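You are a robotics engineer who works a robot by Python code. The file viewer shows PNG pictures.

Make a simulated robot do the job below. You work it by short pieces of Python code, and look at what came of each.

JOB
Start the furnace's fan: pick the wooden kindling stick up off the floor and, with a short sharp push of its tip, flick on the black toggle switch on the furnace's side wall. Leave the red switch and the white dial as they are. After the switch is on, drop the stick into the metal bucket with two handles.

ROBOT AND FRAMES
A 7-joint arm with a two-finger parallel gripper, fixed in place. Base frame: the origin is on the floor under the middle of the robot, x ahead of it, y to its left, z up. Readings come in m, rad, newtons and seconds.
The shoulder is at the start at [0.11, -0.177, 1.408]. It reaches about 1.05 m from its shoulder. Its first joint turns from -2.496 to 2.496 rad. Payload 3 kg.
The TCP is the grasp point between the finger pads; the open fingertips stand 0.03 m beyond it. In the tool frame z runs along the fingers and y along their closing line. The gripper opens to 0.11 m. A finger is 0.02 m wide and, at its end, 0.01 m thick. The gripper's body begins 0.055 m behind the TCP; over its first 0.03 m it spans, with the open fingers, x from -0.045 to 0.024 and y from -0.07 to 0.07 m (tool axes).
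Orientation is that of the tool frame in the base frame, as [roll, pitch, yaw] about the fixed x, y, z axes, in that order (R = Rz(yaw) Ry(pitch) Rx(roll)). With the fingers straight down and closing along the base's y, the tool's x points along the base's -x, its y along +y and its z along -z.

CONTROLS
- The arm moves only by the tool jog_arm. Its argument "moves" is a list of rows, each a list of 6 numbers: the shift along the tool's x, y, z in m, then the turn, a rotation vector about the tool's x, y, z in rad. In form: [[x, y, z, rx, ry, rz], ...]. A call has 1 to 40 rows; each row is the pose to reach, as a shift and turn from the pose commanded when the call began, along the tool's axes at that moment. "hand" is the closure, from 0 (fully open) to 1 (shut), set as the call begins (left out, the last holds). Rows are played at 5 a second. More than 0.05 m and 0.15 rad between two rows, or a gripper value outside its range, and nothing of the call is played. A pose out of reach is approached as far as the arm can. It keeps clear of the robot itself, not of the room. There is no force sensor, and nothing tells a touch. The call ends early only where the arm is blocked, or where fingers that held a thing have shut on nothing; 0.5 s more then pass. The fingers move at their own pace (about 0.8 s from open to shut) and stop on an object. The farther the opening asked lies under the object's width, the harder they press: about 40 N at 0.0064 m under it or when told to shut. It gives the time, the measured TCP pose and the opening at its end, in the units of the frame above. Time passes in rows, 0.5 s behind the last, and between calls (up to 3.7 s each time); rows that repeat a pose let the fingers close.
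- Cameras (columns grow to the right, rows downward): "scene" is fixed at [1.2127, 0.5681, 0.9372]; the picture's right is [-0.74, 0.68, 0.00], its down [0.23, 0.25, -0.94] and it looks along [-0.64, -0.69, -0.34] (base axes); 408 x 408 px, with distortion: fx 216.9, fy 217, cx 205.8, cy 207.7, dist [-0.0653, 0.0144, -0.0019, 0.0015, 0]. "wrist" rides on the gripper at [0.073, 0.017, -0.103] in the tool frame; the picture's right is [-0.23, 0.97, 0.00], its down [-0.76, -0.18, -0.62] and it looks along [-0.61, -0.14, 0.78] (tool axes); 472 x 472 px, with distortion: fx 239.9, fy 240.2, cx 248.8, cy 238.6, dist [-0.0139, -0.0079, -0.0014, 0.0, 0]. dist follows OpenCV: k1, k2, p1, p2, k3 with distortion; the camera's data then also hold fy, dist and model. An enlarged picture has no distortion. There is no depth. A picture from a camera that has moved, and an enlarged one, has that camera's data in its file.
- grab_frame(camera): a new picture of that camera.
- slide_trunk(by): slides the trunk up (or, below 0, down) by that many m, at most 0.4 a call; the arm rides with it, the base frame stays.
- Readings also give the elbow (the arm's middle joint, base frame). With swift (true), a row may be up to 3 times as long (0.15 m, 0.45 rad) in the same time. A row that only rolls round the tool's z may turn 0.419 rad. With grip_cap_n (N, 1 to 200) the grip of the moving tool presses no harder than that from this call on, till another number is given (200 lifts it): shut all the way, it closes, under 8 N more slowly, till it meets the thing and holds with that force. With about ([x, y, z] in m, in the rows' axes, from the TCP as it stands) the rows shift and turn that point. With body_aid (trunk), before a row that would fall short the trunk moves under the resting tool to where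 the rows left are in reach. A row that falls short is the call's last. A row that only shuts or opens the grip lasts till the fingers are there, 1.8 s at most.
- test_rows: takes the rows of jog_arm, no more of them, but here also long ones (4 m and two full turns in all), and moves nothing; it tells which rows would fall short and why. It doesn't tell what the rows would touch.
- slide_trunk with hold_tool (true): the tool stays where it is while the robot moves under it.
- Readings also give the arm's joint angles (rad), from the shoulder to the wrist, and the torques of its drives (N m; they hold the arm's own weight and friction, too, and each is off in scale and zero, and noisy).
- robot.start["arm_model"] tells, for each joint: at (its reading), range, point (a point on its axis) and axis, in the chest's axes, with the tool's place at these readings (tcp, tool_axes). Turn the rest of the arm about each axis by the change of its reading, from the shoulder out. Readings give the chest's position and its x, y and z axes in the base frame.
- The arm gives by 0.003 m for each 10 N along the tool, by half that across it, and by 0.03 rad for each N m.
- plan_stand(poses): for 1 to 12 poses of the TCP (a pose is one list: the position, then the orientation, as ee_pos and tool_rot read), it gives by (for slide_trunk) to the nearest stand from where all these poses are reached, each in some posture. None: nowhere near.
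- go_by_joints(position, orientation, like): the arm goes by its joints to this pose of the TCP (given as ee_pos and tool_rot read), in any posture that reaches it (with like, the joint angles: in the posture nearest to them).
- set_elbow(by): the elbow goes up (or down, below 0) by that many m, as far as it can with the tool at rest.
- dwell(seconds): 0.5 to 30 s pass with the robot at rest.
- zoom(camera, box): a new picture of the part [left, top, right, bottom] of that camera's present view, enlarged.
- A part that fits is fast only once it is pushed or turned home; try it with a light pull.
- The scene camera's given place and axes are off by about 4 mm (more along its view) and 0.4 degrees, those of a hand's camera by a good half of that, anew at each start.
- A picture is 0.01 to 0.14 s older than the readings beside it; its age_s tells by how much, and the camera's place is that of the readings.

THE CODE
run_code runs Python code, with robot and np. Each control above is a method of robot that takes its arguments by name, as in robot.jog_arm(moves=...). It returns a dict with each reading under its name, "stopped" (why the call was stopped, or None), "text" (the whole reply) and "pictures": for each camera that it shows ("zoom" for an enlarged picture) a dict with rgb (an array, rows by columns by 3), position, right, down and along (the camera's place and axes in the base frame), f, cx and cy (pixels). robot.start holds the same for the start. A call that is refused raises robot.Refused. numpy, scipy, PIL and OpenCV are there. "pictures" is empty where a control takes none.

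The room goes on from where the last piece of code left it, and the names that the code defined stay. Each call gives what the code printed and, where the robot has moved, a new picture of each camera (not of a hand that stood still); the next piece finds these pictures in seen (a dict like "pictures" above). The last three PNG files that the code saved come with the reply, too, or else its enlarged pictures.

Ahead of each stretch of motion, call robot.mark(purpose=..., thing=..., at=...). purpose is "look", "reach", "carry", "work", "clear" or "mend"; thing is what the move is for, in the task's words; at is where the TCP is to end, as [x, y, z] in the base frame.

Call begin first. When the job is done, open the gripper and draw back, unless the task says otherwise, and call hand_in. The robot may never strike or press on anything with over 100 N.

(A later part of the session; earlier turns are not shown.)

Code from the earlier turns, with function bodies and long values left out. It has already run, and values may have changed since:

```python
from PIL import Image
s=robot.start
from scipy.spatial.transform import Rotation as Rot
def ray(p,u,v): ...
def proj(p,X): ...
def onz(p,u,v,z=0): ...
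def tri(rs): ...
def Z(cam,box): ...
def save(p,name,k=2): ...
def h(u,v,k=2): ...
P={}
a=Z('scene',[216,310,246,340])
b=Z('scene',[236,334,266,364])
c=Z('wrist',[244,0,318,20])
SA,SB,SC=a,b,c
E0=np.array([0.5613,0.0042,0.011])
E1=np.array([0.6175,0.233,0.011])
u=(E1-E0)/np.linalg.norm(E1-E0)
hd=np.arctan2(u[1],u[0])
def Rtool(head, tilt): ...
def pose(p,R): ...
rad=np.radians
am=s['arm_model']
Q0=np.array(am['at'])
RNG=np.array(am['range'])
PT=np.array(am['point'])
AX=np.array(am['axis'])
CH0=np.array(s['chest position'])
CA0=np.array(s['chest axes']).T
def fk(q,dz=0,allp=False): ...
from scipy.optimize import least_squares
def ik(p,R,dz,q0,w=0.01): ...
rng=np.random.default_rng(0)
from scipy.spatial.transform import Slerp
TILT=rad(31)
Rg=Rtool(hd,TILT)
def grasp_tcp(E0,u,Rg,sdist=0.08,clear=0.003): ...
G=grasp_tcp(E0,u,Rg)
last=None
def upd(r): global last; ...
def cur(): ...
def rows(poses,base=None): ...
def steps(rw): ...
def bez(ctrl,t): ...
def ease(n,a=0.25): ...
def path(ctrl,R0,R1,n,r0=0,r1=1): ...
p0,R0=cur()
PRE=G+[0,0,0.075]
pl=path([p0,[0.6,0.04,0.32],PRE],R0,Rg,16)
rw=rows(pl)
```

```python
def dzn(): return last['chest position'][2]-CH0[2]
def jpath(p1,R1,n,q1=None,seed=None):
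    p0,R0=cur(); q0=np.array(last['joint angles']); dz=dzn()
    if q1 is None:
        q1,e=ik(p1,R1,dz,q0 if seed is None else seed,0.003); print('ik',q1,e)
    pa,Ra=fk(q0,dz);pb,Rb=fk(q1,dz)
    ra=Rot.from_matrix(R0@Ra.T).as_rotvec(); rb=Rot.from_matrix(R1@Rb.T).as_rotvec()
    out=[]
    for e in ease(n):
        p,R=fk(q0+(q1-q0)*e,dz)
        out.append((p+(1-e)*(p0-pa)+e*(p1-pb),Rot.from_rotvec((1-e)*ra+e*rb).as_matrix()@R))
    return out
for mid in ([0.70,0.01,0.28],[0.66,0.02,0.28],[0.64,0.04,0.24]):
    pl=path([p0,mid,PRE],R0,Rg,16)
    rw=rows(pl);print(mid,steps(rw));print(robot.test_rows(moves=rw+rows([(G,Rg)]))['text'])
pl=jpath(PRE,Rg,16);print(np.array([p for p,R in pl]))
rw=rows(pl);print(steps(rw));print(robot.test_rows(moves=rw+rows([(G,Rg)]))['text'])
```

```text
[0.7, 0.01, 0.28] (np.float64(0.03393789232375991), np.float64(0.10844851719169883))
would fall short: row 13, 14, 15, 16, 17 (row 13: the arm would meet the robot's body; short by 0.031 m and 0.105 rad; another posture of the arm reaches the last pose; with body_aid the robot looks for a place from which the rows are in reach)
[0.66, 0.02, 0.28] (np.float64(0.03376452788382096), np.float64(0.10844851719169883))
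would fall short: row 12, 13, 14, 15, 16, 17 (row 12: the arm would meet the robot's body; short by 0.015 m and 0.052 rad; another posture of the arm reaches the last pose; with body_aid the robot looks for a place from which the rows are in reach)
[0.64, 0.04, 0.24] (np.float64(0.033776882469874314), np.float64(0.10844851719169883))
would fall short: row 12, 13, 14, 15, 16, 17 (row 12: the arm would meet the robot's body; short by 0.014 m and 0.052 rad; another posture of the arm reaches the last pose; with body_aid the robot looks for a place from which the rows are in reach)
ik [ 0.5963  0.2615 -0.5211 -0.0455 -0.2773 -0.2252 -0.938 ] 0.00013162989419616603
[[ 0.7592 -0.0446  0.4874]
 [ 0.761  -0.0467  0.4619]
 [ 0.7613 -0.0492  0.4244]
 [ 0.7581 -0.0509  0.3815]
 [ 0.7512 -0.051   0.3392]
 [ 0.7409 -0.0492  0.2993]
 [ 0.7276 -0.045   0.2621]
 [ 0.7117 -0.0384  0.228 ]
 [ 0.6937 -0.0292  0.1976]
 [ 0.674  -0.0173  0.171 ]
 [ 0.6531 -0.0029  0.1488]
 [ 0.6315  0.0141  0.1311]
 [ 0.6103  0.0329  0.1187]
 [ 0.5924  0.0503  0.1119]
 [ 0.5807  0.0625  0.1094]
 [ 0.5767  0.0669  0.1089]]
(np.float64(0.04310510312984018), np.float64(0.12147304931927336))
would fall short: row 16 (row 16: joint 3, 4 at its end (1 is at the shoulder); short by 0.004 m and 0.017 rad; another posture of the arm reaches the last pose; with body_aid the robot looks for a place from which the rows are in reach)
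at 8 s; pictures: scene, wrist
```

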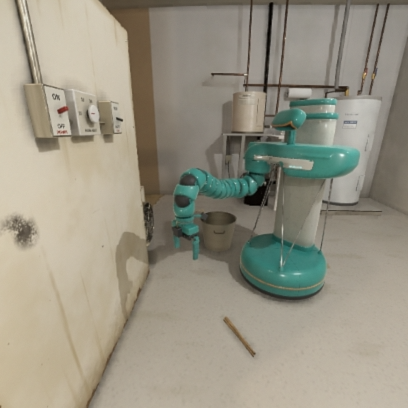

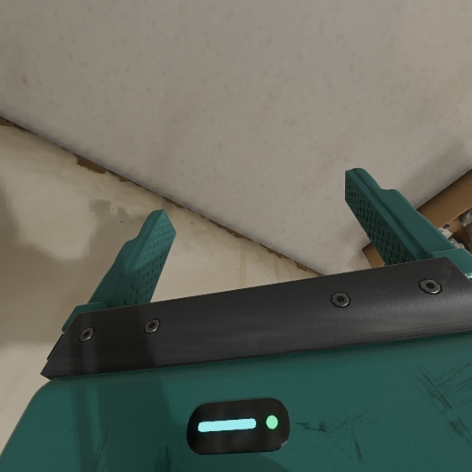

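```python
def manifold(p,R,dz,seed,q1s):
    out=[];q=np.array(seed,float)
    for q1 in q1s:
        def f(x):
            qq=np.r_[q1,x];pp,RR=fk(qq,dz)
            return np.r_[pp-p,0.3*Rot.from_matrix(RR@R.T).as_rotvec()]
        r=least_squares(f,np.clip(q[1:],RNG[1:,0]+1e-4,RNG[1:,1]-1e-4),bounds=(RNG[1:,0],RNG[1:,1]))
        q=np.r_[q1,r.x];out.append((q,np.linalg.norm(r.fun)))
        print('  ',q,round(np.linalg.norm(r.fun),4),fk(q,dz,True)[3])
    return out
dz=dzn();print(dz)
seed=[0.5963,0.2615,-0.5211,-0.0455,-0.2773,-0.2252,-0.938]
print('PRE');m1=manifold(PRE,Rg,dz,seed,np.arange(0.7,-0.7,-0.15))
print('G');m2=manifold(G,Rg,dz,seed,np.arange(0.4,-0.7,-0.15))
for dzz in (-0.24,-0.3,-0.1):
    print('F',dzz);manifold(np.array([0.725,-0.21,0.92]),Rtool(rad(-45),rad(46)),dzz,[0.3,0.55,-0.3,0.1,0.1,-0.5,0.8],np.arange(0.6,-0.7,-0.2))
```

```text
-0.6395
PRE
   [ 0.7     0.2082 -0.5691 -0.0162 -0.4578 -0.2662 -0.9288] 0.0 [ 0.4734 -0.152   0.434 ]
   [ 0.55    0.2808 -0.4954 -0.0574 -0.1902 -0.2084 -0.9709] 0.0 [ 0.5049 -0.1437  0.4519]
   [ 0.4     0.3268 -0.3896 -0.0943  0.1578 -0.1637 -1.2268] 0.0 [ 0.5315 -0.1375  0.4607]
   [ 0.25    0.3436 -0.2176 -0.1646  0.9356 -0.1197 -2.0976] 0.0 [ 0.5512 -0.1573  0.4491]
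   [ 0.1     0.3556 -0.1137 -0.1883  1.1709 -0.1422 -2.3527] 0.0146 [ 0.5587 -0.1437  0.4526]
   [-0.05    0.3636  0.003  -0.2665  1.7091 -0.179  -3.002 ] 0.021 [ 0.5609 -0.1359  0.4579]
   [-0.2     0.3703  0.1034 -0.275   1.6863 -0.2089 -3.002 ] 0.0181 [ 0.5579 -0.1196  0.4675]
   [-0.35    0.3716  0.2016 -0.2797  1.6695 -0.2361 -3.002 ] 0.0114 [ 0.5484 -0.1029  0.4756]
   [-0.5     0.3681  0.2944 -0.2821  1.6669 -0.2614 -3.002 ] 0.0014 [ 0.5335 -0.0853  0.4822]
   [-0.65    0.3557  0.3793 -0.2347  1.4899 -0.2895 -2.7269] 0.0 [ 0.5129 -0.0674  0.4835]
G
   [ 0.4     0.2291 -0.3462  0.0155  0.0022 -0.2381 -1.2908] 0.0 [ 0.4849 -0.1358  0.3752]
   [ 0.25    0.2679 -0.2432 -0.0263  0.3213 -0.2005 -1.4983] 0.0 [ 0.5083 -0.1341  0.3835]
   [ 0.1     0.2872 -0.1244 -0.0672  0.7204 -0.1824 -1.8653] 0.0 [ 0.5204 -0.1345  0.3858]
   [-0.05    0.2941 -0.0071 -0.1226  1.2006 -0.182  -2.3689] 0.0 [ 0.5229 -0.1327  0.3873]
   [-0.2     0.299   0.0859 -0.1675  1.5106 -0.2066 -2.6914] 0.0 [ 0.5212 -0.118   0.3943]
   [-0.35    0.2983  0.1694 -0.1599  1.4951 -0.2394 -2.6181] 0.0 [ 0.5136 -0.0992  0.4004]
   [-0.5     0.2888  0.2488 -0.1348  1.4464 -0.2733 -2.4695] 0.0 [ 0.499  -0.0813  0.4023]
   [-0.65    0.2677  0.3226 -0.0965  1.4185 -0.3087 -2.2856] 0.0 [ 0.4772 -0.0666  0.3984]
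F -0.24
   [ 0.6     0.6458 -0.6174 -0.047  -0.4765 -0.4964  1.4806] 0.0612 [ 0.4898 -0.1188  1.1121]
   [ 0.4     0.6458 -0.5068 -0.1341 -0.5705 -0.4081  1.6131] 0.0689 [ 0.505  -0.0857  1.1304]
   [ 0.2     0.6458 -0.4112 -0.2687 -0.8967 -0.2721  2.0583] 0.0635 [ 0.5086 -0.0454  1.1444]
   [-0.      0.6458 -0.2531 -0.2967 -1.0498 -0.2583  2.1042] 0.0525 [ 0.521  -0.0325  1.1623]
   [-0.2     0.6458 -0.0776 -0.2967 -1.1754 -0.2632  2.0522] 0.0482 [ 0.5276 -0.0315  1.1727]
   [-0.4     0.6458  0.0935 -0.2967 -1.3589 -0.2652  2.0639] 0.0467 [ 0.5231 -0.0325  1.1722]
   [-0.6     0.6458  0.2658 -0.2163 -1.2454 -0.2858  1.6571] 0.0457 [ 0.5088 -0.0376  1.1611]
F -0.3
   [ 0.6     0.6458 -0.5832  0.0537 -0.4738 -0.6191  1.2355] 0.0743 [ 0.4988 -0.1327  1.058 ]
   [ 0.4     0.6458 -0.4614 -0.0104 -0.5112 -0.5614  1.2733] 0.0927 [ 0.5164 -0.1048  1.0773]
   [ 0.2     0.6458 -0.3336 -0.0815 -0.5966 -0.4841  1.3477] 0.1007 [ 0.5275 -0.0791  1.0941]
   [-0.      0.6458 -0.2024 -0.1544 -0.7567 -0.3996  1.4929] 0.0999 [ 0.5317 -0.0559  1.1064]
   [-0.2     0.6458 -0.0562 -0.1927 -0.9358 -0.3529  1.5886] 0.0949 [ 0.5311 -0.0419  1.1132]
   [-0.4     0.6458  0.1209 -0.1222 -0.8966 -0.3921  1.2504] 0.0882 [ 0.5259 -0.0462  1.1111]
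   [-0.6     0.6458  0.2829 -0.041  -0.8432 -0.4293  0.9146] 0.0743 [ 0.5095 -0.0462  1.0995]
F -0.1
   [ 0.6     0.5876 -0.6283 -0.1508 -0.661  -0.3474  1.7961] 0.0273 [ 0.4998 -0.1235  1.2174]
   [ 0.4     0.5912 -0.5688 -0.2463 -0.8833 -0.2823  2.1821] 0.0 [ 0.5019 -0.0679  1.2252]
   [ 0.2     0.5827 -0.4314 -0.2967 -1.0978 -0.2513  2.3794] 0.0078 [ 0.5239 -0.0415  1.2299]
   [-0.      0.5775 -0.2566 -0.2967 -1.175  -0.2485  2.31  ] 0.0245 [ 0.546  -0.0309  1.2346]
   [-0.2     0.5736 -0.0764 -0.2967 -1.304  -0.2385  2.2781] 0.0304 [ 0.5556 -0.0264  1.2352]
   [-0.4     0.5706  0.0999 -0.2967 -1.4782 -0.2255  2.2958] 0.0257 [ 0.5507 -0.0243  1.2315]
   [-0.6     0.5668  0.2672 -0.2967 -1.6944 -0.2135  2.3732] 0.0119 [ 0.5323 -0.0223  1.2233]
at 8 s; pictures: none, as the robot has not moved
```

```python
for off in ([0.03,0.005,0.06],[0.02,0.02,0.06],[0.04,0.02,0.07]):
    PRE=G+off
    for mid in ([0.76,0.02,0.25],[0.73,0.05,0.25]):
        pl=path([p0,mid,PRE],R0,Rg,16)
        pl2=path([PRE,G+[0,0,0.04],G],Rg,Rg,5)
        rw=rows(pl+pl2);print(off,mid,steps(rw),robot.test_rows(moves=rw)['text'])
print(robot.test_rows(moves=rw).keys())
```

```text
[0.03, 0.005, 0.06] [0.76, 0.02, 0.25] (np.float64(0.03489281346879407), np.float64(0.10844851719169883)) every row is in reach
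[0.03, 0.005, 0.06] [0.73, 0.05, 0.25] (np.float64(0.03452495821478493), np.float64(0.10844851719169883)) every row is in reach
[0.02, 0.02, 0.06] [0.76, 0.02, 0.25] (np.float64(0.035555574569821675), np.float64(0.10844851719169883)) every row is in reach
[0.02, 0.02, 0.06] [0.73, 0.05, 0.25] (np.float64(0.035127884801318614), np.float64(0.10844851719169883)) every row is in reach
[0.04, 0.02, 0.07] [0.76, 0.02, 0.25] (np.float64(0.03423365418808901), np.float64(0.10844851719169883)) every row is in reach
[0.04, 0.02, 0.07] [0.73, 0.05, 0.25] (np.float64(0.03381332047968473), np.float64(0.10844851719169883)) every row is in reach
dict_keys(['stopped', 'text', 'every row is in reach', 'pictures'])
at 8 s; pictures: scene, wrist
```

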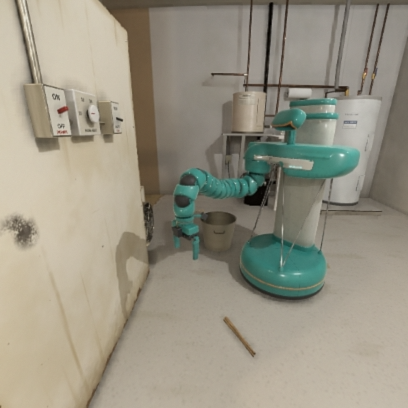

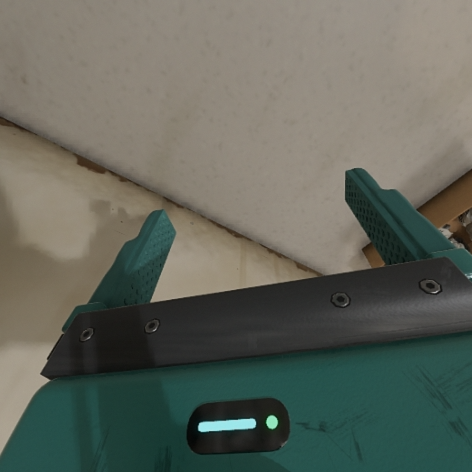

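```python
PRE=G+[0.02,0.015,0.06]
pl=path([p0,[0.73,0.04,0.25],PRE],R0,Rg,16)
rw=rows(pl);t=robot.test_rows(moves=rw+rows(path([PRE,G+[0,0,0.04],G],Rg,Rg,5)))['text'];print(t)
if t.startswith('every'):
    robot.mark(purpose='reach',thing='wooden kindling stick',at=[float(v) for v in G])
    upd(robot.jog_arm(moves=rw,hand=0.35))
    print(PRE,pose(PRE,Rg))
    W1=robot.grab_frame(camera='wrist')['pictures']['wrist'];save(W1,'a.png',3)
    S1=Z('scene',[170,250,290,370]);save(S1,'b.png')
```

```text
every row is in reach
time_s: 12.8
ee_pos: [0.5997, 0.0811, 0.0907]
tool_rot: [-3.137, 0.54, -1.812]
gripper_width: 0.0723
joint angles: [0.665, 0.449, -0.599, -0.206, 0.576, -0.113, -1.361]
joint torques: [0.98, 14.04, -4.45, 3.43, 0.49, 0.05, 0.17]
elbow: [0.4808, -0.1349, 0.4653]
joints allow a turn about the tool's z of: [5.236, -1.92]
trunk travel left (down, up): [-0.075, 0.815]
chest position: [0.0006, -0.0018, 0.6833]
chest axes: [[1.0, 0.0, -0.0019], [0.0, 1.0, 0.0012], [0.0019, -0.0012, 1.0]]
[0.5967 0.0819 0.0939] [0.5966974058306352, 0.0818855240934046, 0.09386539977016391, -3.141592653589793, 0.5410520681182422, -1.8116572450255182]
at 13 s; pictures: scene, wrist, a.png, b.png
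```

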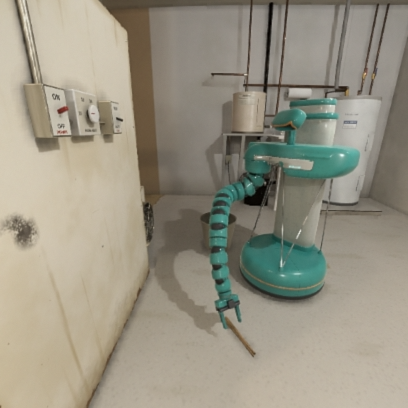

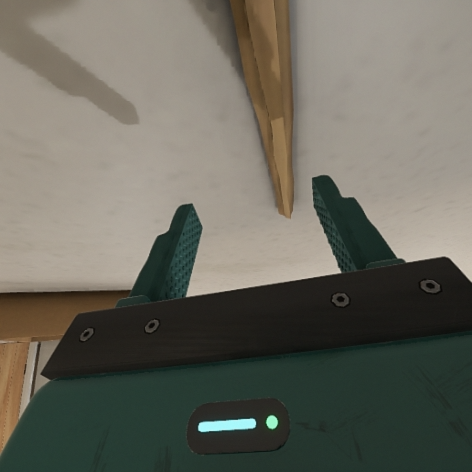

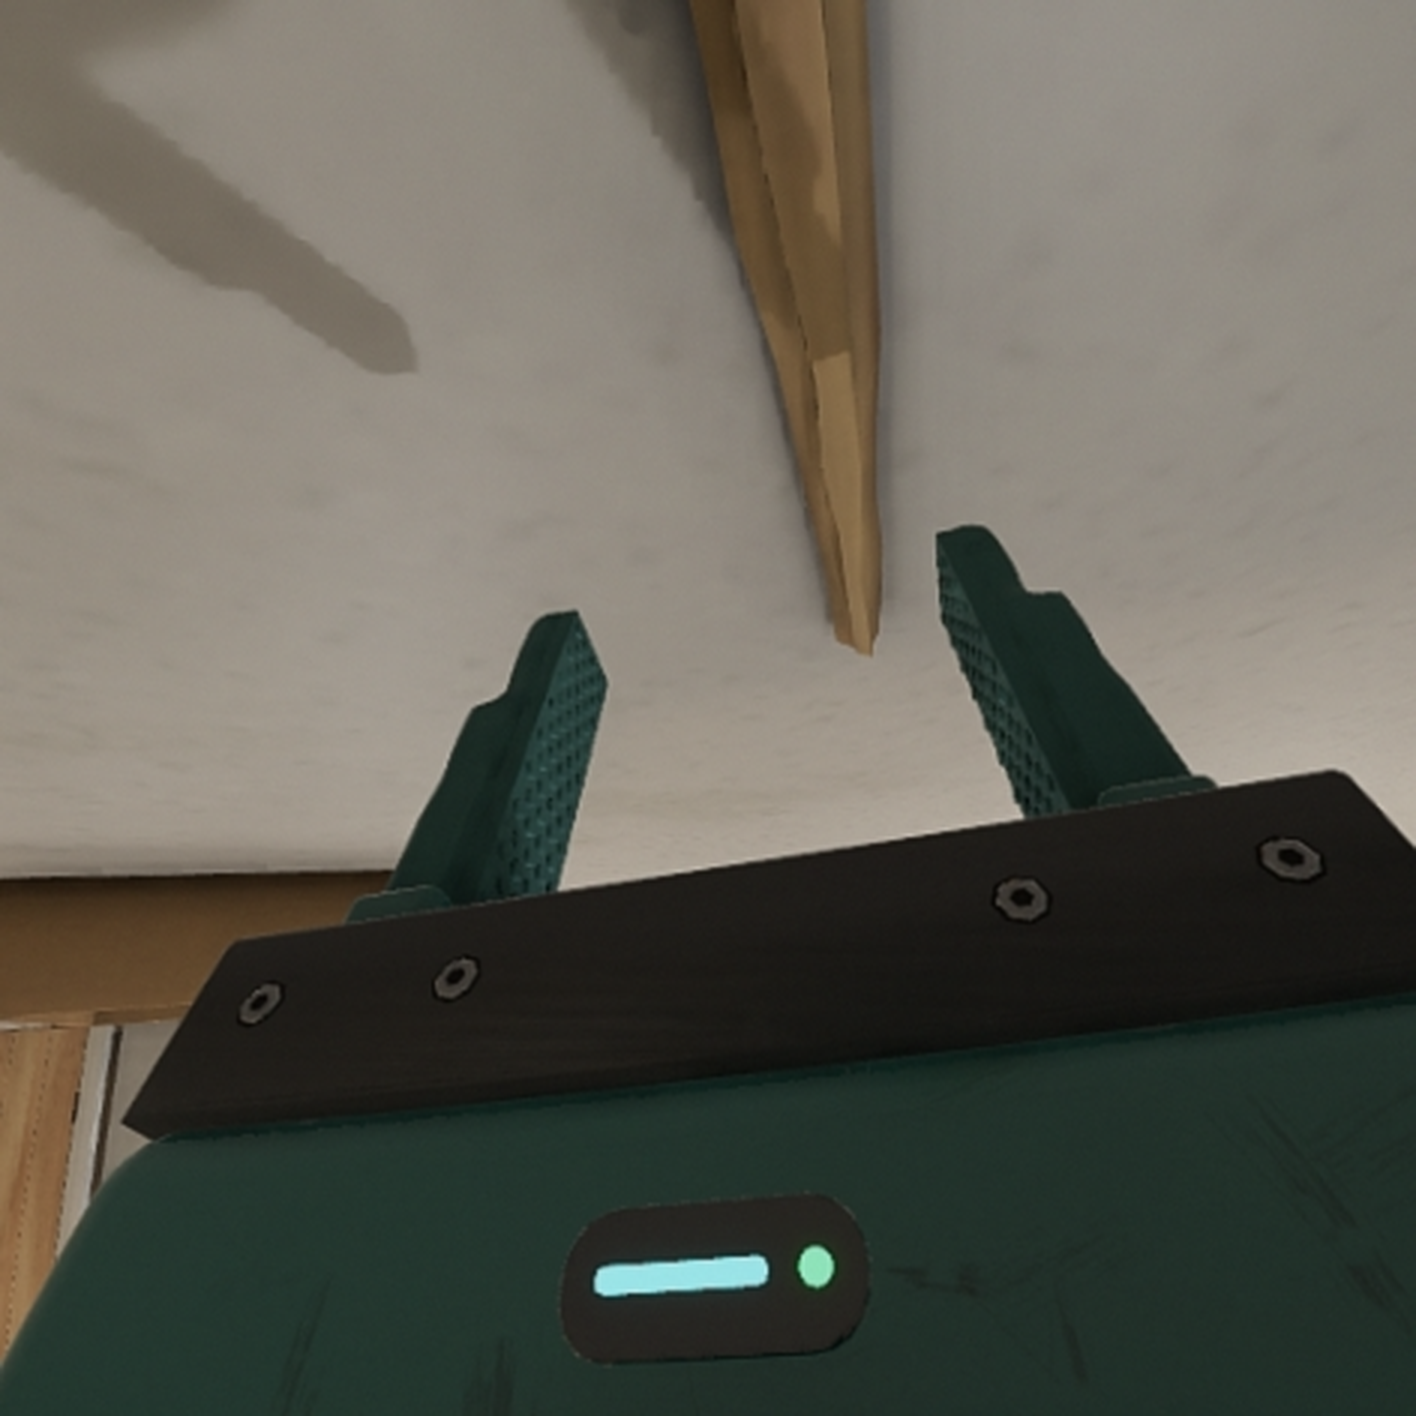

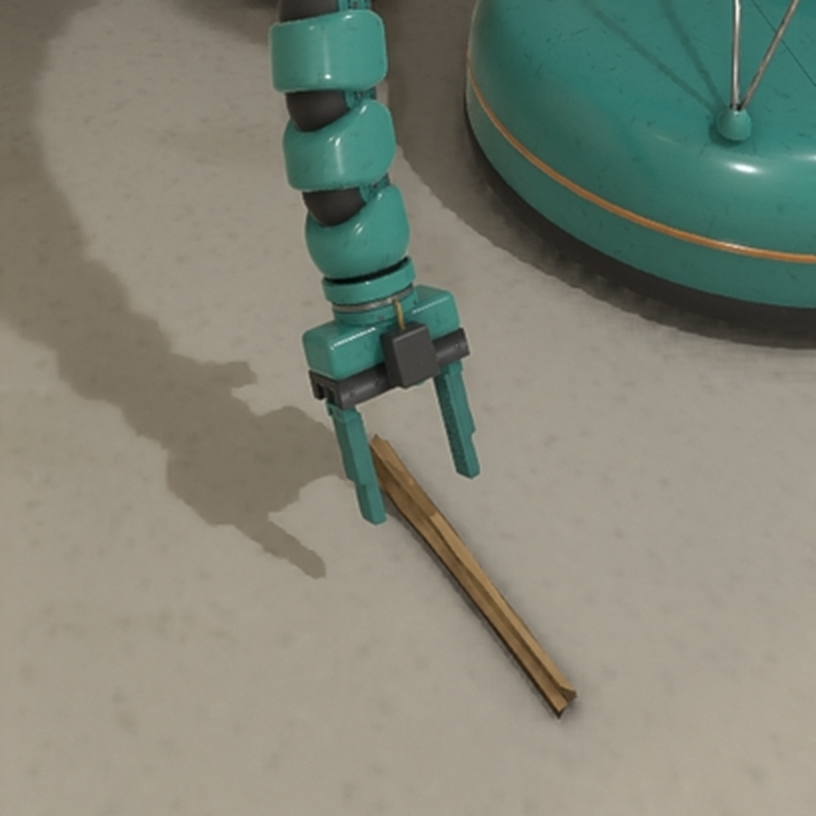

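```python
pc,Rc=cur()
vperp=np.array([-u[1],u[0],0])
for l,r_ in [((692,5),(866,5)),((728,220),(875,200)),((770,350),(880,340)),((806,490),(877,480)),((836,635),(879,630))]:
    a_=onz(W1,*h(*l,3),0.009);b_=onz(W1,*h(*r_,3),0.009)
    print('s %.3f %.3f  lat %.4f %.4f mid %.4f w %.4f'%((a_-E0)@u,(b_-E0)@u,(a_-E0)@vperp,(b_-E0)@vperp,((a_+b_)/2-E0)@vperp,(b_-a_)@vperp))
w=last['gripper_width']/2
for c_ in ([0.01,-w,0.03],[-0.01,-w,0.03],[0.01,w,0.03],[-0.01,w,0.03]):
    X=pc+Rc@c_;print(c_,X,proj(W1,X)*3+1,proj(S1,X)*2+0.5)
print(tri([ray(W1,*h(872,655,3)),ray(SB,*h(526,518)),ray(SC,*h(1316,620,3))]))
print(tri([ray(W1,*h(836,640,3)),ray(SB,*h(461,593)),ray(SC,*h(1294,722,3))]))
F1=Z('scene',[212,298,248,334]);save(F1,'a.png')
for c_ in ([0.01,-w,0.03],[-0.01,-w,0.03],[0.01,w,0.03],[-0.01,w,0.03]):
    X=pc+Rc@c_;print(proj(F1,X)*2+0.5)
T1=Z('wrist',[255,170,315,230]);save(T1,'b.png')
```

```text
s 0.026 0.032  lat -0.0050 0.0196 mid 0.0073 w 0.0246
s 0.058 0.062  lat -0.0070 0.0198 mid 0.0064 w 0.0268
s 0.089 0.093  lat -0.0044 0.0197 mid 0.0077 w 0.0242
s 0.139 0.142  lat -0.0026 0.0175 mid 0.0075 w 0.0201
s 0.234 0.237  lat -0.0019 0.0154 mid 0.0068 w 0.0174
[0.01, -0.03615, 0.03] [0.6366 0.079  0.06  ] [562.8833 600.8957] [377.6624 517.7537]
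[-0.01, -0.03615, 0.03] [0.6406 0.0957 0.0703] [596.8606 677.4369] [391.596  525.4643]
[0.01, 0.03615, 0.03] [0.5664 0.0964 0.0597] [912.9871 526.2548] [458.6726 477.5499]
[-0.01, 0.03615, 0.03] [0.5705 0.1131 0.07  ] [921.2423 613.9068] [473.5644 484.3168]
(array([0.6106, 0.235 , 0.0191]), [np.float64(0.003593920596284303), np.float64(0.00036400344320273146), np.float64(0.003689007035764541)])
(array([0.6235, 0.2319, 0.0095]), [np.float64(0.003829905037495321), np.float64(0.00015115698103525347), np.float64(0.003774495500657596)])
[315.7106 680.4659]
[362.2418 706.2154]
[586.2426 546.2059]
[635.9737 568.8038]
at 13 s; pictures: a.png, b.png
```

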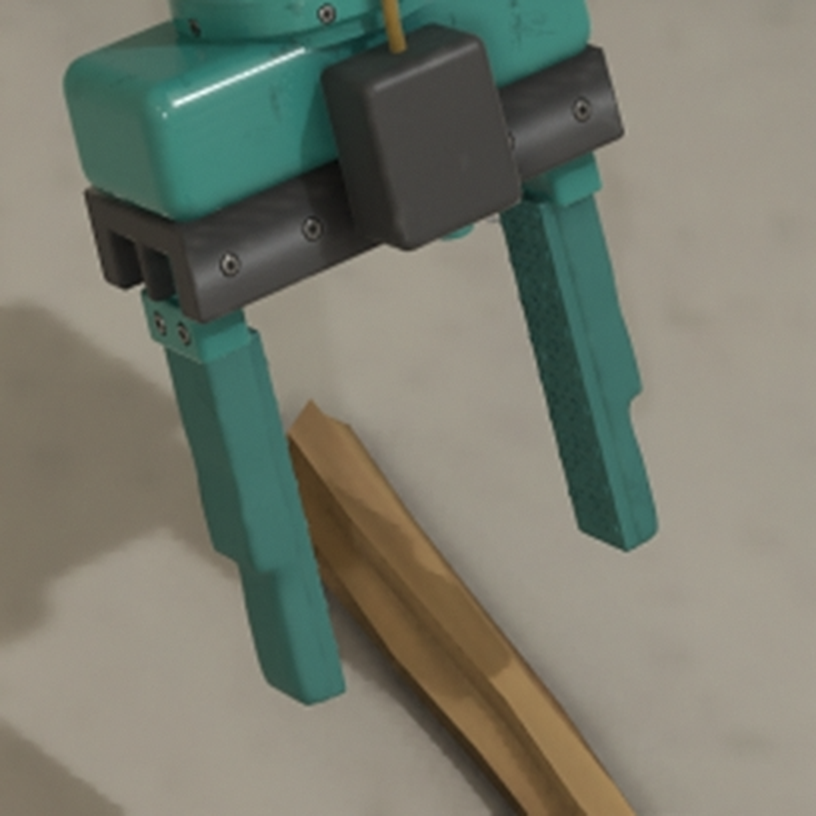

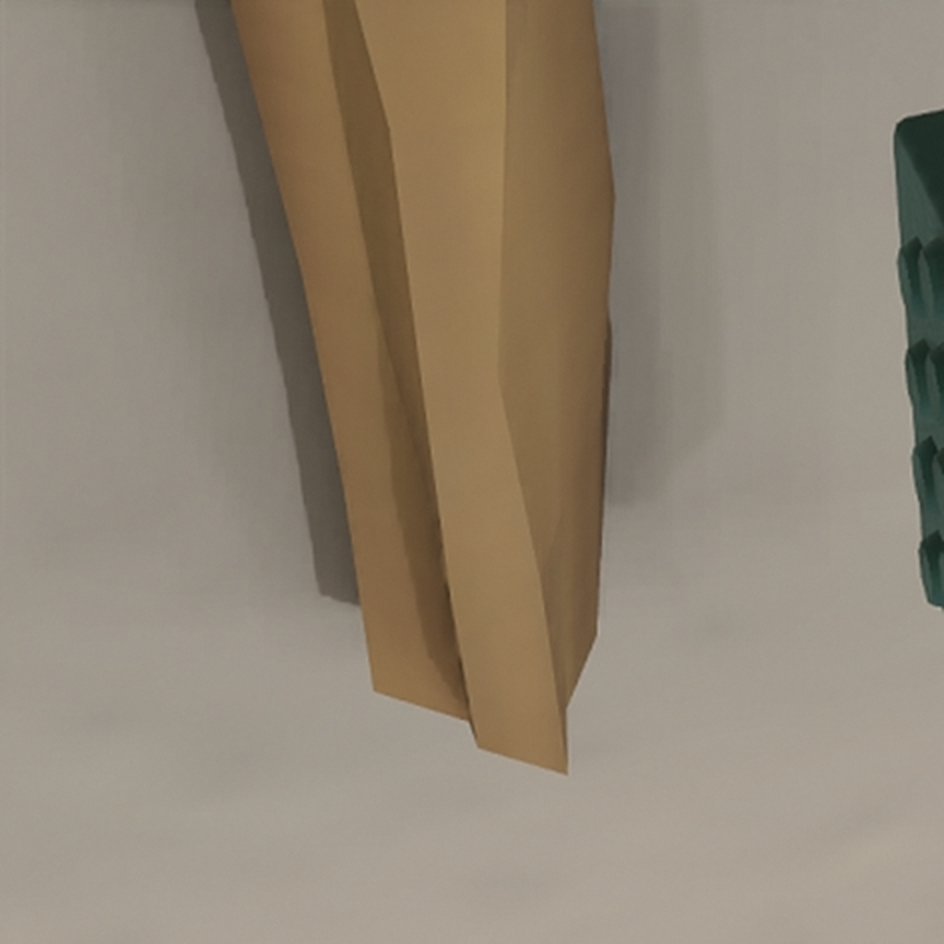

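```python
pose_W1=(pc.copy(),Rc.copy(),last['gripper_width'])
G=grasp_tcp(E0,u,Rg,sdist=0.088,clear=0.003)+0.003*vperp
pl=path([pc,G+[0,0,0.04],G],Rg,Rg,6)
rw=rows(pl,base=(pc,Rg));t=robot.test_rows(moves=rw)['text'];print(t,G)
if t.startswith('every'):
    robot.mark(purpose='reach',thing='wooden kindling stick',at=[float(v) for v in G])
    upd(robot.jog_arm(moves=rw))
    if last['stopped'] is None and np.linalg.norm(cur()[0]-G)<0.004:
        upd(robot.jog_arm(moves=[[0,0,0,0,0,0]],hand=1.0))
    F2=Z('scene',[205,305,265,365]);save(F2,'a.png')
```

```text
every row is in reach [0.5757 0.0754 0.0339]
time_s: 15.0
ee_pos: [0.5758, 0.0769, 0.0375]
tool_rot: [-3.138, 0.54, -1.812]
gripper_width: 0.0723
joint angles: [0.613, 0.396, -0.515, -0.204, 0.475, -0.087, -1.438]
joint torques: [-0.46, 13.44, -5.92, 2.71, 0.62, 0.08, 0.16]
elbow: [0.4698, -0.1394, 0.4141]
joints allow a turn about the tool's z of: [5.585, -1.92]
trunk travel left (down, up): [-0.075, 0.815]
chest position: [0.0005, -0.0018, 0.6833]
chest axes: [[1.0, 0.0, -0.0018], [0.0, 1.0, 0.0011], [0.0018, -0.0011, 1.0]]
time_s: 16.0
ee_pos: [0.5756, 0.077, 0.0375]
tool_rot: [-3.136, 0.539, -1.812]
gripper_width: 0.0246
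joint angles: [0.611, 0.398, -0.517, -0.206, 0.475, -0.086, -1.436]
joint torques: [-0.39, 13.7, -6.02, 2.96, 0.44, 0.28, 0.13]
elbow: [0.4715, -0.1374, 0.4154]
joints allow a turn about the tool's z of: [5.585, -1.92]
trunk travel left (down, up): [-0.075, 0.815]
chest position: [0.0005, -0.0018, 0.6833]
chest axes: [[1.0, 0.0, -0.0018], [0.0, 1.0, 0.0011], [0.0018, -0.0011, 1.0]]
at 16 s; pictures: scene, wrist, a.png
```

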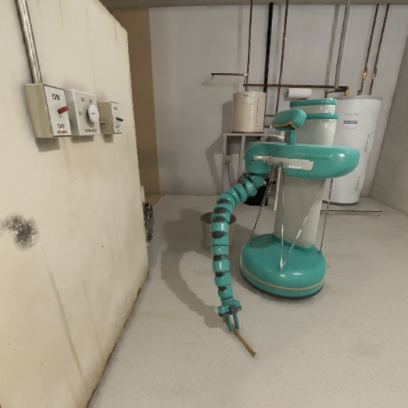

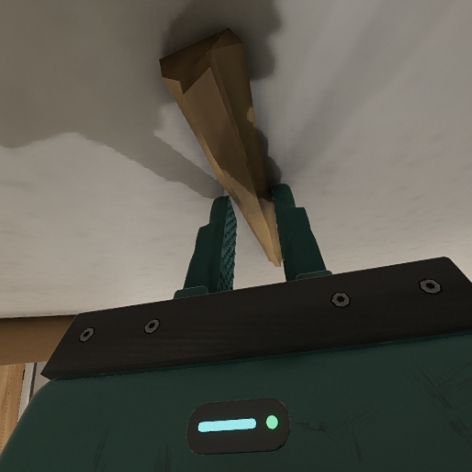

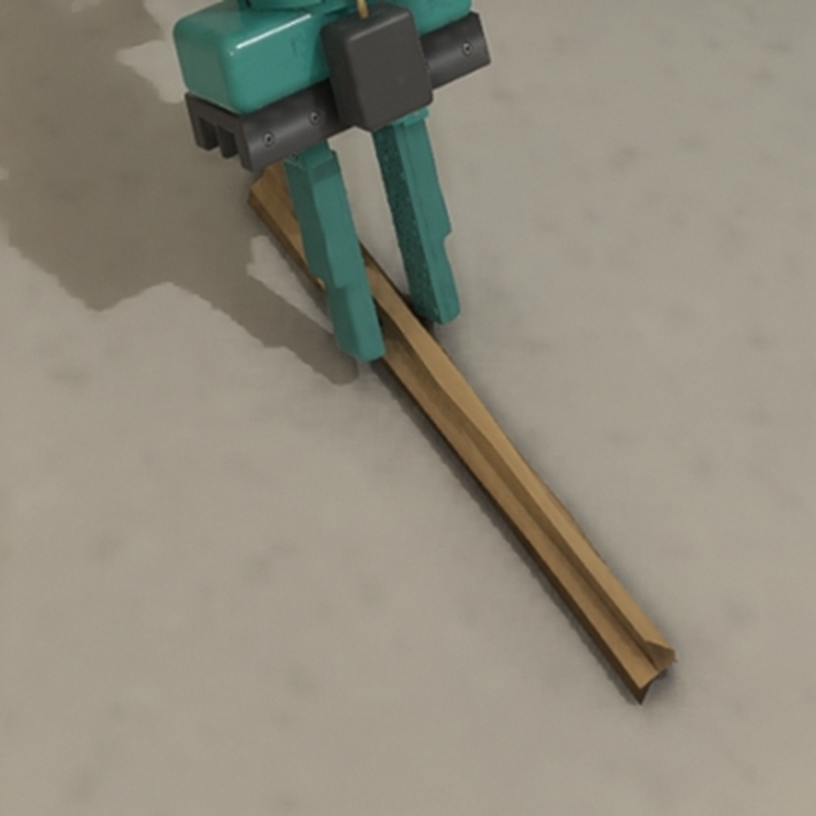

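```python
a=Z('wrist',[200,165,320,285]);save(a,'a.png');GW=a
b=Z('scene',[222,316,246,340]);save(b,'b.png');GS=b
c=Z('wrist',[145,10,285,150]);
im=np.clip((c['rgb']/255.)**0.6*255,0,255).astype(np.uint8);Image.fromarray(im).resize((944,944),Image.LANCZOS).save('c.png');GE=c
im=np.clip((a['rgb']/255.)**0.6*255,0,255).astype(np.uint8);Image.fromarray(im).resize((944,944),Image.LANCZOS).save('a.png')
pose_G=(*cur(),last['gripper_width'])
```

```text
at 16 s; pictures: b.png, c.png, a.png
```

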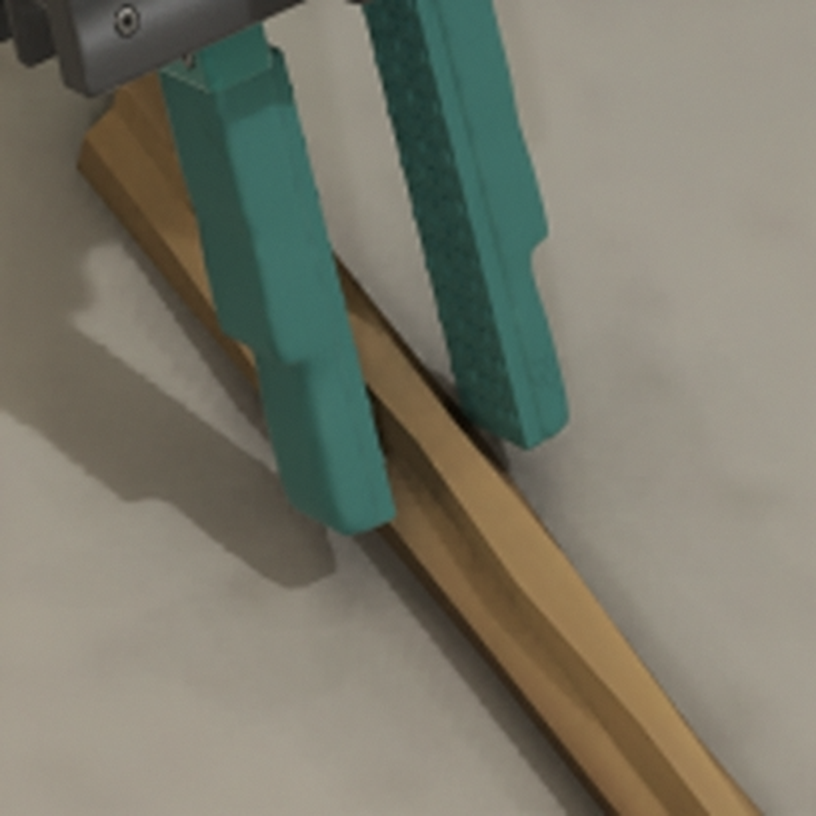

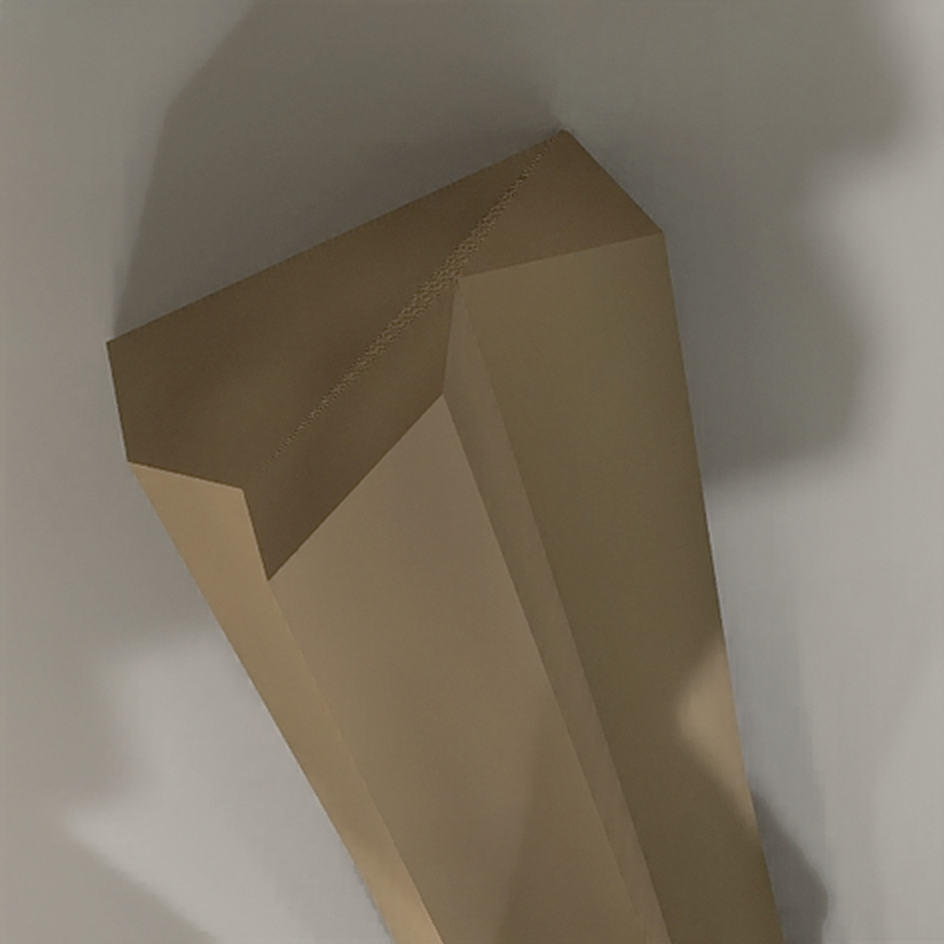

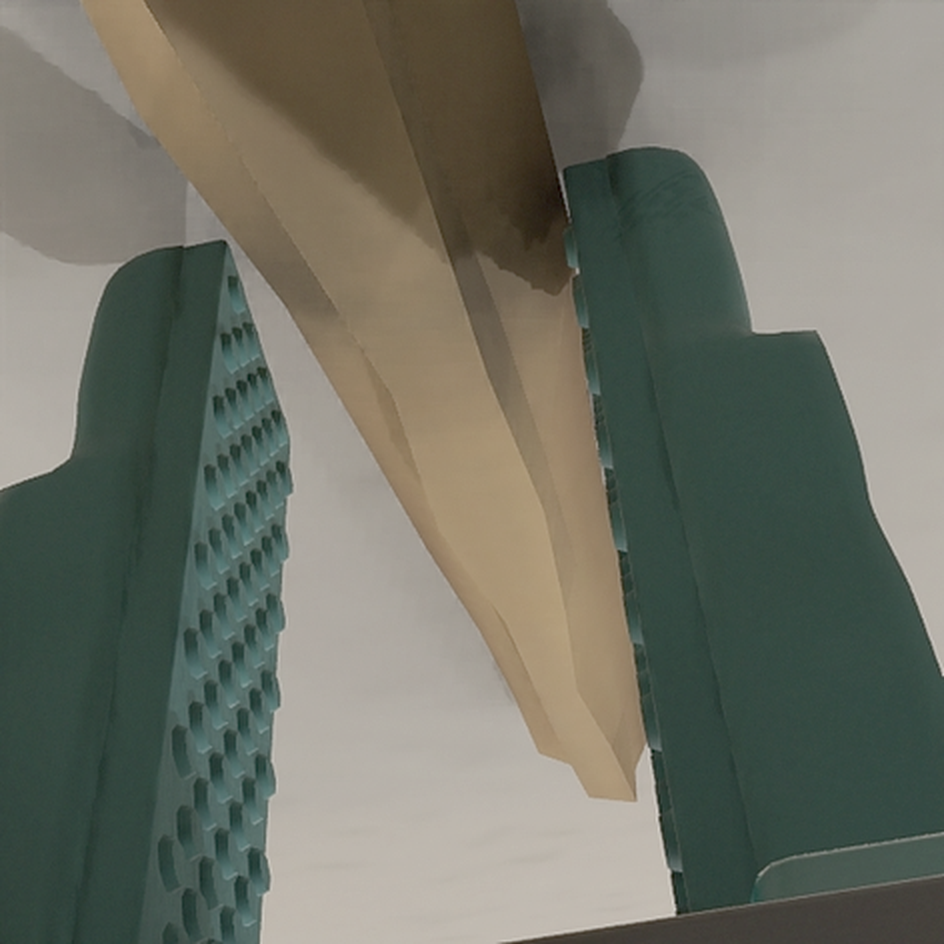

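```python
pc,Rc=cur()
TILT=rad(13);Rg2=Rtool(hd,TILT)
G2=grasp_tcp(E0,u,Rg2,sdist=0.086,clear=0.0012)+0.0035*vperp
print(G2)
f0=pc+Rg[:,2]*0.03; f1=G2+Rg2[:,2]*0.03
pl=[(p-R[:,2]*0.03,R) for p,R in path([f0,f1],Rg,Rg2,5)]
rw=rows(pl,base=(pc,Rg));print(steps(rw),robot.test_rows(moves=rw)['text'])
rw_regrip=rw
# wall frame
tw=((P['TL']-P['TR'])+(P['BL']-P['BR']));tw[2]=0;tw/=np.linalg.norm(tw);nw=np.array([-tw[1],tw[0],0]);up=np.array([0,0,1.])
CP=(P['TL']+P['TR']+P['BL']+P['BR'])/4;print(tw,nw,CP)
sdir=np.array([-np.cos(TILT),0,np.sin(TILT)]); tipT=np.array([0,0,0.022])+sdir*0.15
def Rflick(head,elev,roll):
    R=Rtool(rad(head),TILT+rad(elev)); return Rot.from_rotvec(R@sdir*rad(roll)).as_matrix()@R
def margin(q): return np.min(np.minimum(q-RNG[:,0],RNG[:,1]-q)*np.linalg.norm(AX,axis=1))
for head,elev,roll in [(-45,15,0),(-50,15,-45),(-50,15,-60),(-55,10,-80),(-40,15,45),(-35,15,60)]:
    R=Rflick(head,elev,roll);p=CP+nw*0.015-R@tipT
    for dzz in (-0.1,0,0.1):
        best=None
        for k in range(6):
            q,e=ik(p,R,dzz,np.array(last['joint angles']) if k==0 else rng.uniform(RNG[:,0],RNG[:,1])*0.6,0.002)
            if e<0.002 and (best is None or margin(q)>margin(best)): best=q
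        print(head,elev,roll,dzz,R[:,2],p,best,None if best is None else round(margin(best),2))
```

```text
[0.5768 0.082  0.0327]
(np.float64(0.001877035903971212), np.float64(0.07678249308025223)) every row is in reach
[0.7085 0.7057 0.    ] [-0.7057  0.7085  0.    ] [ 0.8579 -0.343   0.9847]
-45 15 0 -0.1 [ 0.332  -0.332  -0.8829] [ 0.7376 -0.2226  0.9653] [ 0.609   0.3026 -0.4429  0.1899  2.2813  0.4946 -2.3757] 0.37
-45 15 0 0 [ 0.332  -0.332  -0.8829] [ 0.7376 -0.2226  0.9653] [-0.4642  0.5484  0.3062 -0.1241 -0.4667 -0.261   0.9053] 0.29
-45 15 0 0.1 [ 0.332  -0.332  -0.8829] [ 0.7376 -0.2226  0.9653] [-0.546   0.434   0.3633 -0.0341 -0.1529 -0.2812  0.7376] 0.53
-50 15 -45 -0.1 [-0.2735 -0.7459 -0.6073] [ 0.7602 -0.205   0.9592] None None
-50 15 -45 0 [-0.2735 -0.7459 -0.6073] [ 0.7602 -0.205   0.9592] None None
-50 15 -45 0.1 [-0.2735 -0.7459 -0.6073] [ 0.7602 -0.205   0.9592] None None
-50 15 -60 -0.1 [-0.4257 -0.8054 -0.4124] [ 0.7636 -0.2037  0.9549] None None
-50 15 -60 0 [-0.4257 -0.8054 -0.4124] [ 0.7636 -0.2037  0.9549] None None
-50 15 -60 0.1 [-0.4257 -0.8054 -0.4124] [ 0.7636 -0.2037  0.9549] None None
-55 10 -80 -0.1 [-0.6421 -0.7559 -0.1276] [ 0.7767 -0.1947  0.9614] None None
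-55 10 -80 0 [-0.6421 -0.7559 -0.1276] [ 0.7767 -0.1947  0.9614] None None
-55 10 -80 0.1 [-0.6421 -0.7559 -0.1276] [ 0.7767 -0.1947  0.9614] None None
-40 15 45 -0.1 [ 0.7459  0.2735 -0.6073] [ 0.7199 -0.2453  0.9592] [-0.3284  0.183   0.473   0.2997 -2.0133  0.3379 -2.488 ] 0.31
-40 15 45 0 [ 0.7459  0.2735 -0.6073] [ 0.7199 -0.2453  0.9592] [ 1.3258  0.3839 -0.5828 -0.1461  1.237  -0.0551 -0.8373] 0.09
-40 15 45 0.1 [ 0.7459  0.2735 -0.6073] [ 0.7199 -0.2453  0.9592] [ 1.243   0.2802 -0.4598 -0.0971  1.0333 -0.0665 -0.9337] 0.34
-35 15 60 -0.1 [ 0.7653  0.4943 -0.4124] [ 0.7118 -0.2601  0.9549] [ 0.0794  0.2257  0.5715  0.4089  1.7423 -0.4162  0.7101] 0.11
-35 15 60 0 [ 0.7653  0.4943 -0.4124] [ 0.7118 -0.2601  0.9549] [ 0.6051  0.1693 -0.001   0.489   1.0072 -0.5583  0.5416] 0.37
-35 15 60 0.1 [ 0.7653  0.4943 -0.4124] [ 0.7118 -0.2601  0.9549] [ 0.4548  0.1476  0.1301  0.3811  1.208  -0.4344  0.1934] 0.74
at 16 s; pictures: scene, wrist
```

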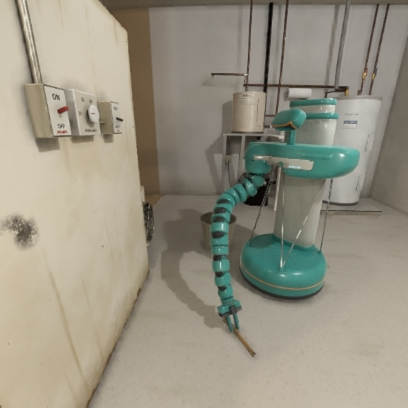

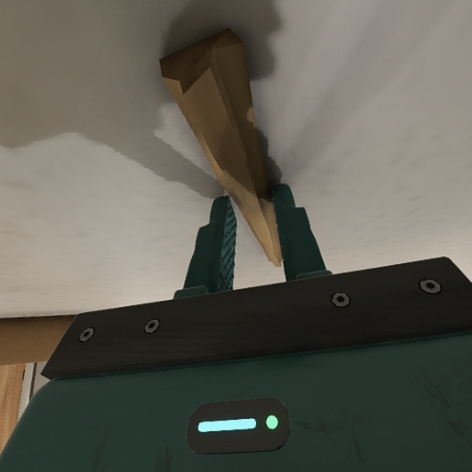

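```python
robot.mark(purpose='mend',thing='wooden kindling stick',at=[float(v) for v in G2])
upd(robot.jog_arm(moves=[[0,0,0,0,0,0]]+rw_regrip,hand=0.62))
pc,Rc=cur();print('low corner z',(pc+Rc@[0.01,0,0.03])[2])
if last['stopped'] is None and -0.0003<(pc+Rc@[0.01,0,0.03])[2]<0.0025:
    upd(robot.jog_arm(moves=[[0,0,0,0,0,0]],hand=1.0))
def gsave(p,name,g=0.6):
    im=np.clip((p['rgb']/255.)**g*255,0,255).astype(np.uint8);im=Image.fromarray(im);im.resize((im.width*2,im.height*2),Image.LANCZOS).save(name)
GW2=Z('wrist',[195,170,325,300]);gsave(GW2,'a.png')
GS2=Z('scene',[214,310,264,360]);save(GS2,'b.png')
pose_G2=(*cur(),last['gripper_width'])
```

```text
time_s: 18.1
ee_pos: [0.5776, 0.0804, 0.0318]
tool_rot: [3.142, 0.228, -1.813]
gripper_width: 0.0414
joint angles: [-0.052, 0.49, -0.26, -0.269, 0.421, -0.089, -1.159]
joint torques: [2.67, 20.23, -1.01, 1.21, -0.02, -0.04, 0.03]
elbow: [0.5028, -0.0252, 0.4601]
joints allow a turn about the tool's z of: [4.712, -2.269]
trunk travel left (down, up): [-0.075, 0.815]
chest position: [0.0006, -0.0015, 0.6833]
chest axes: [[1.0, -0.0002, -0.0019], [0.0002, 1.0, 0.0006], [0.0019, -0.0006, 1.0]]
low corner z 0.00031609299117792145
time_s: 18.8
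ee_pos: [0.5762, 0.0814, 0.0321]
tool_rot: [-3.14, 0.226, -1.815]
gripper_width: 0.0254
joint angles: [-0.059, 0.492, -0.26, -0.271, 0.421, -0.087, -1.155]
joint torques: [0.18, 21.38, -0.28, 2.0, 0.13, 0.7, 0.08]
elbow: [0.5049, -0.0214, 0.4584]
joints allow a turn about the tool's z of: [4.712, -2.269]
trunk travel left (down, up): [-0.075, 0.815]
chest position: [0.0006, -0.0014, 0.6833]
chest axes: [[1.0, 0.0001, -0.0019], [-0.0001, 1.0, 0.0007], [0.0019, -0.0007, 1.0]]
at 19 s; pictures: scene, wrist, a.png, b.png
```

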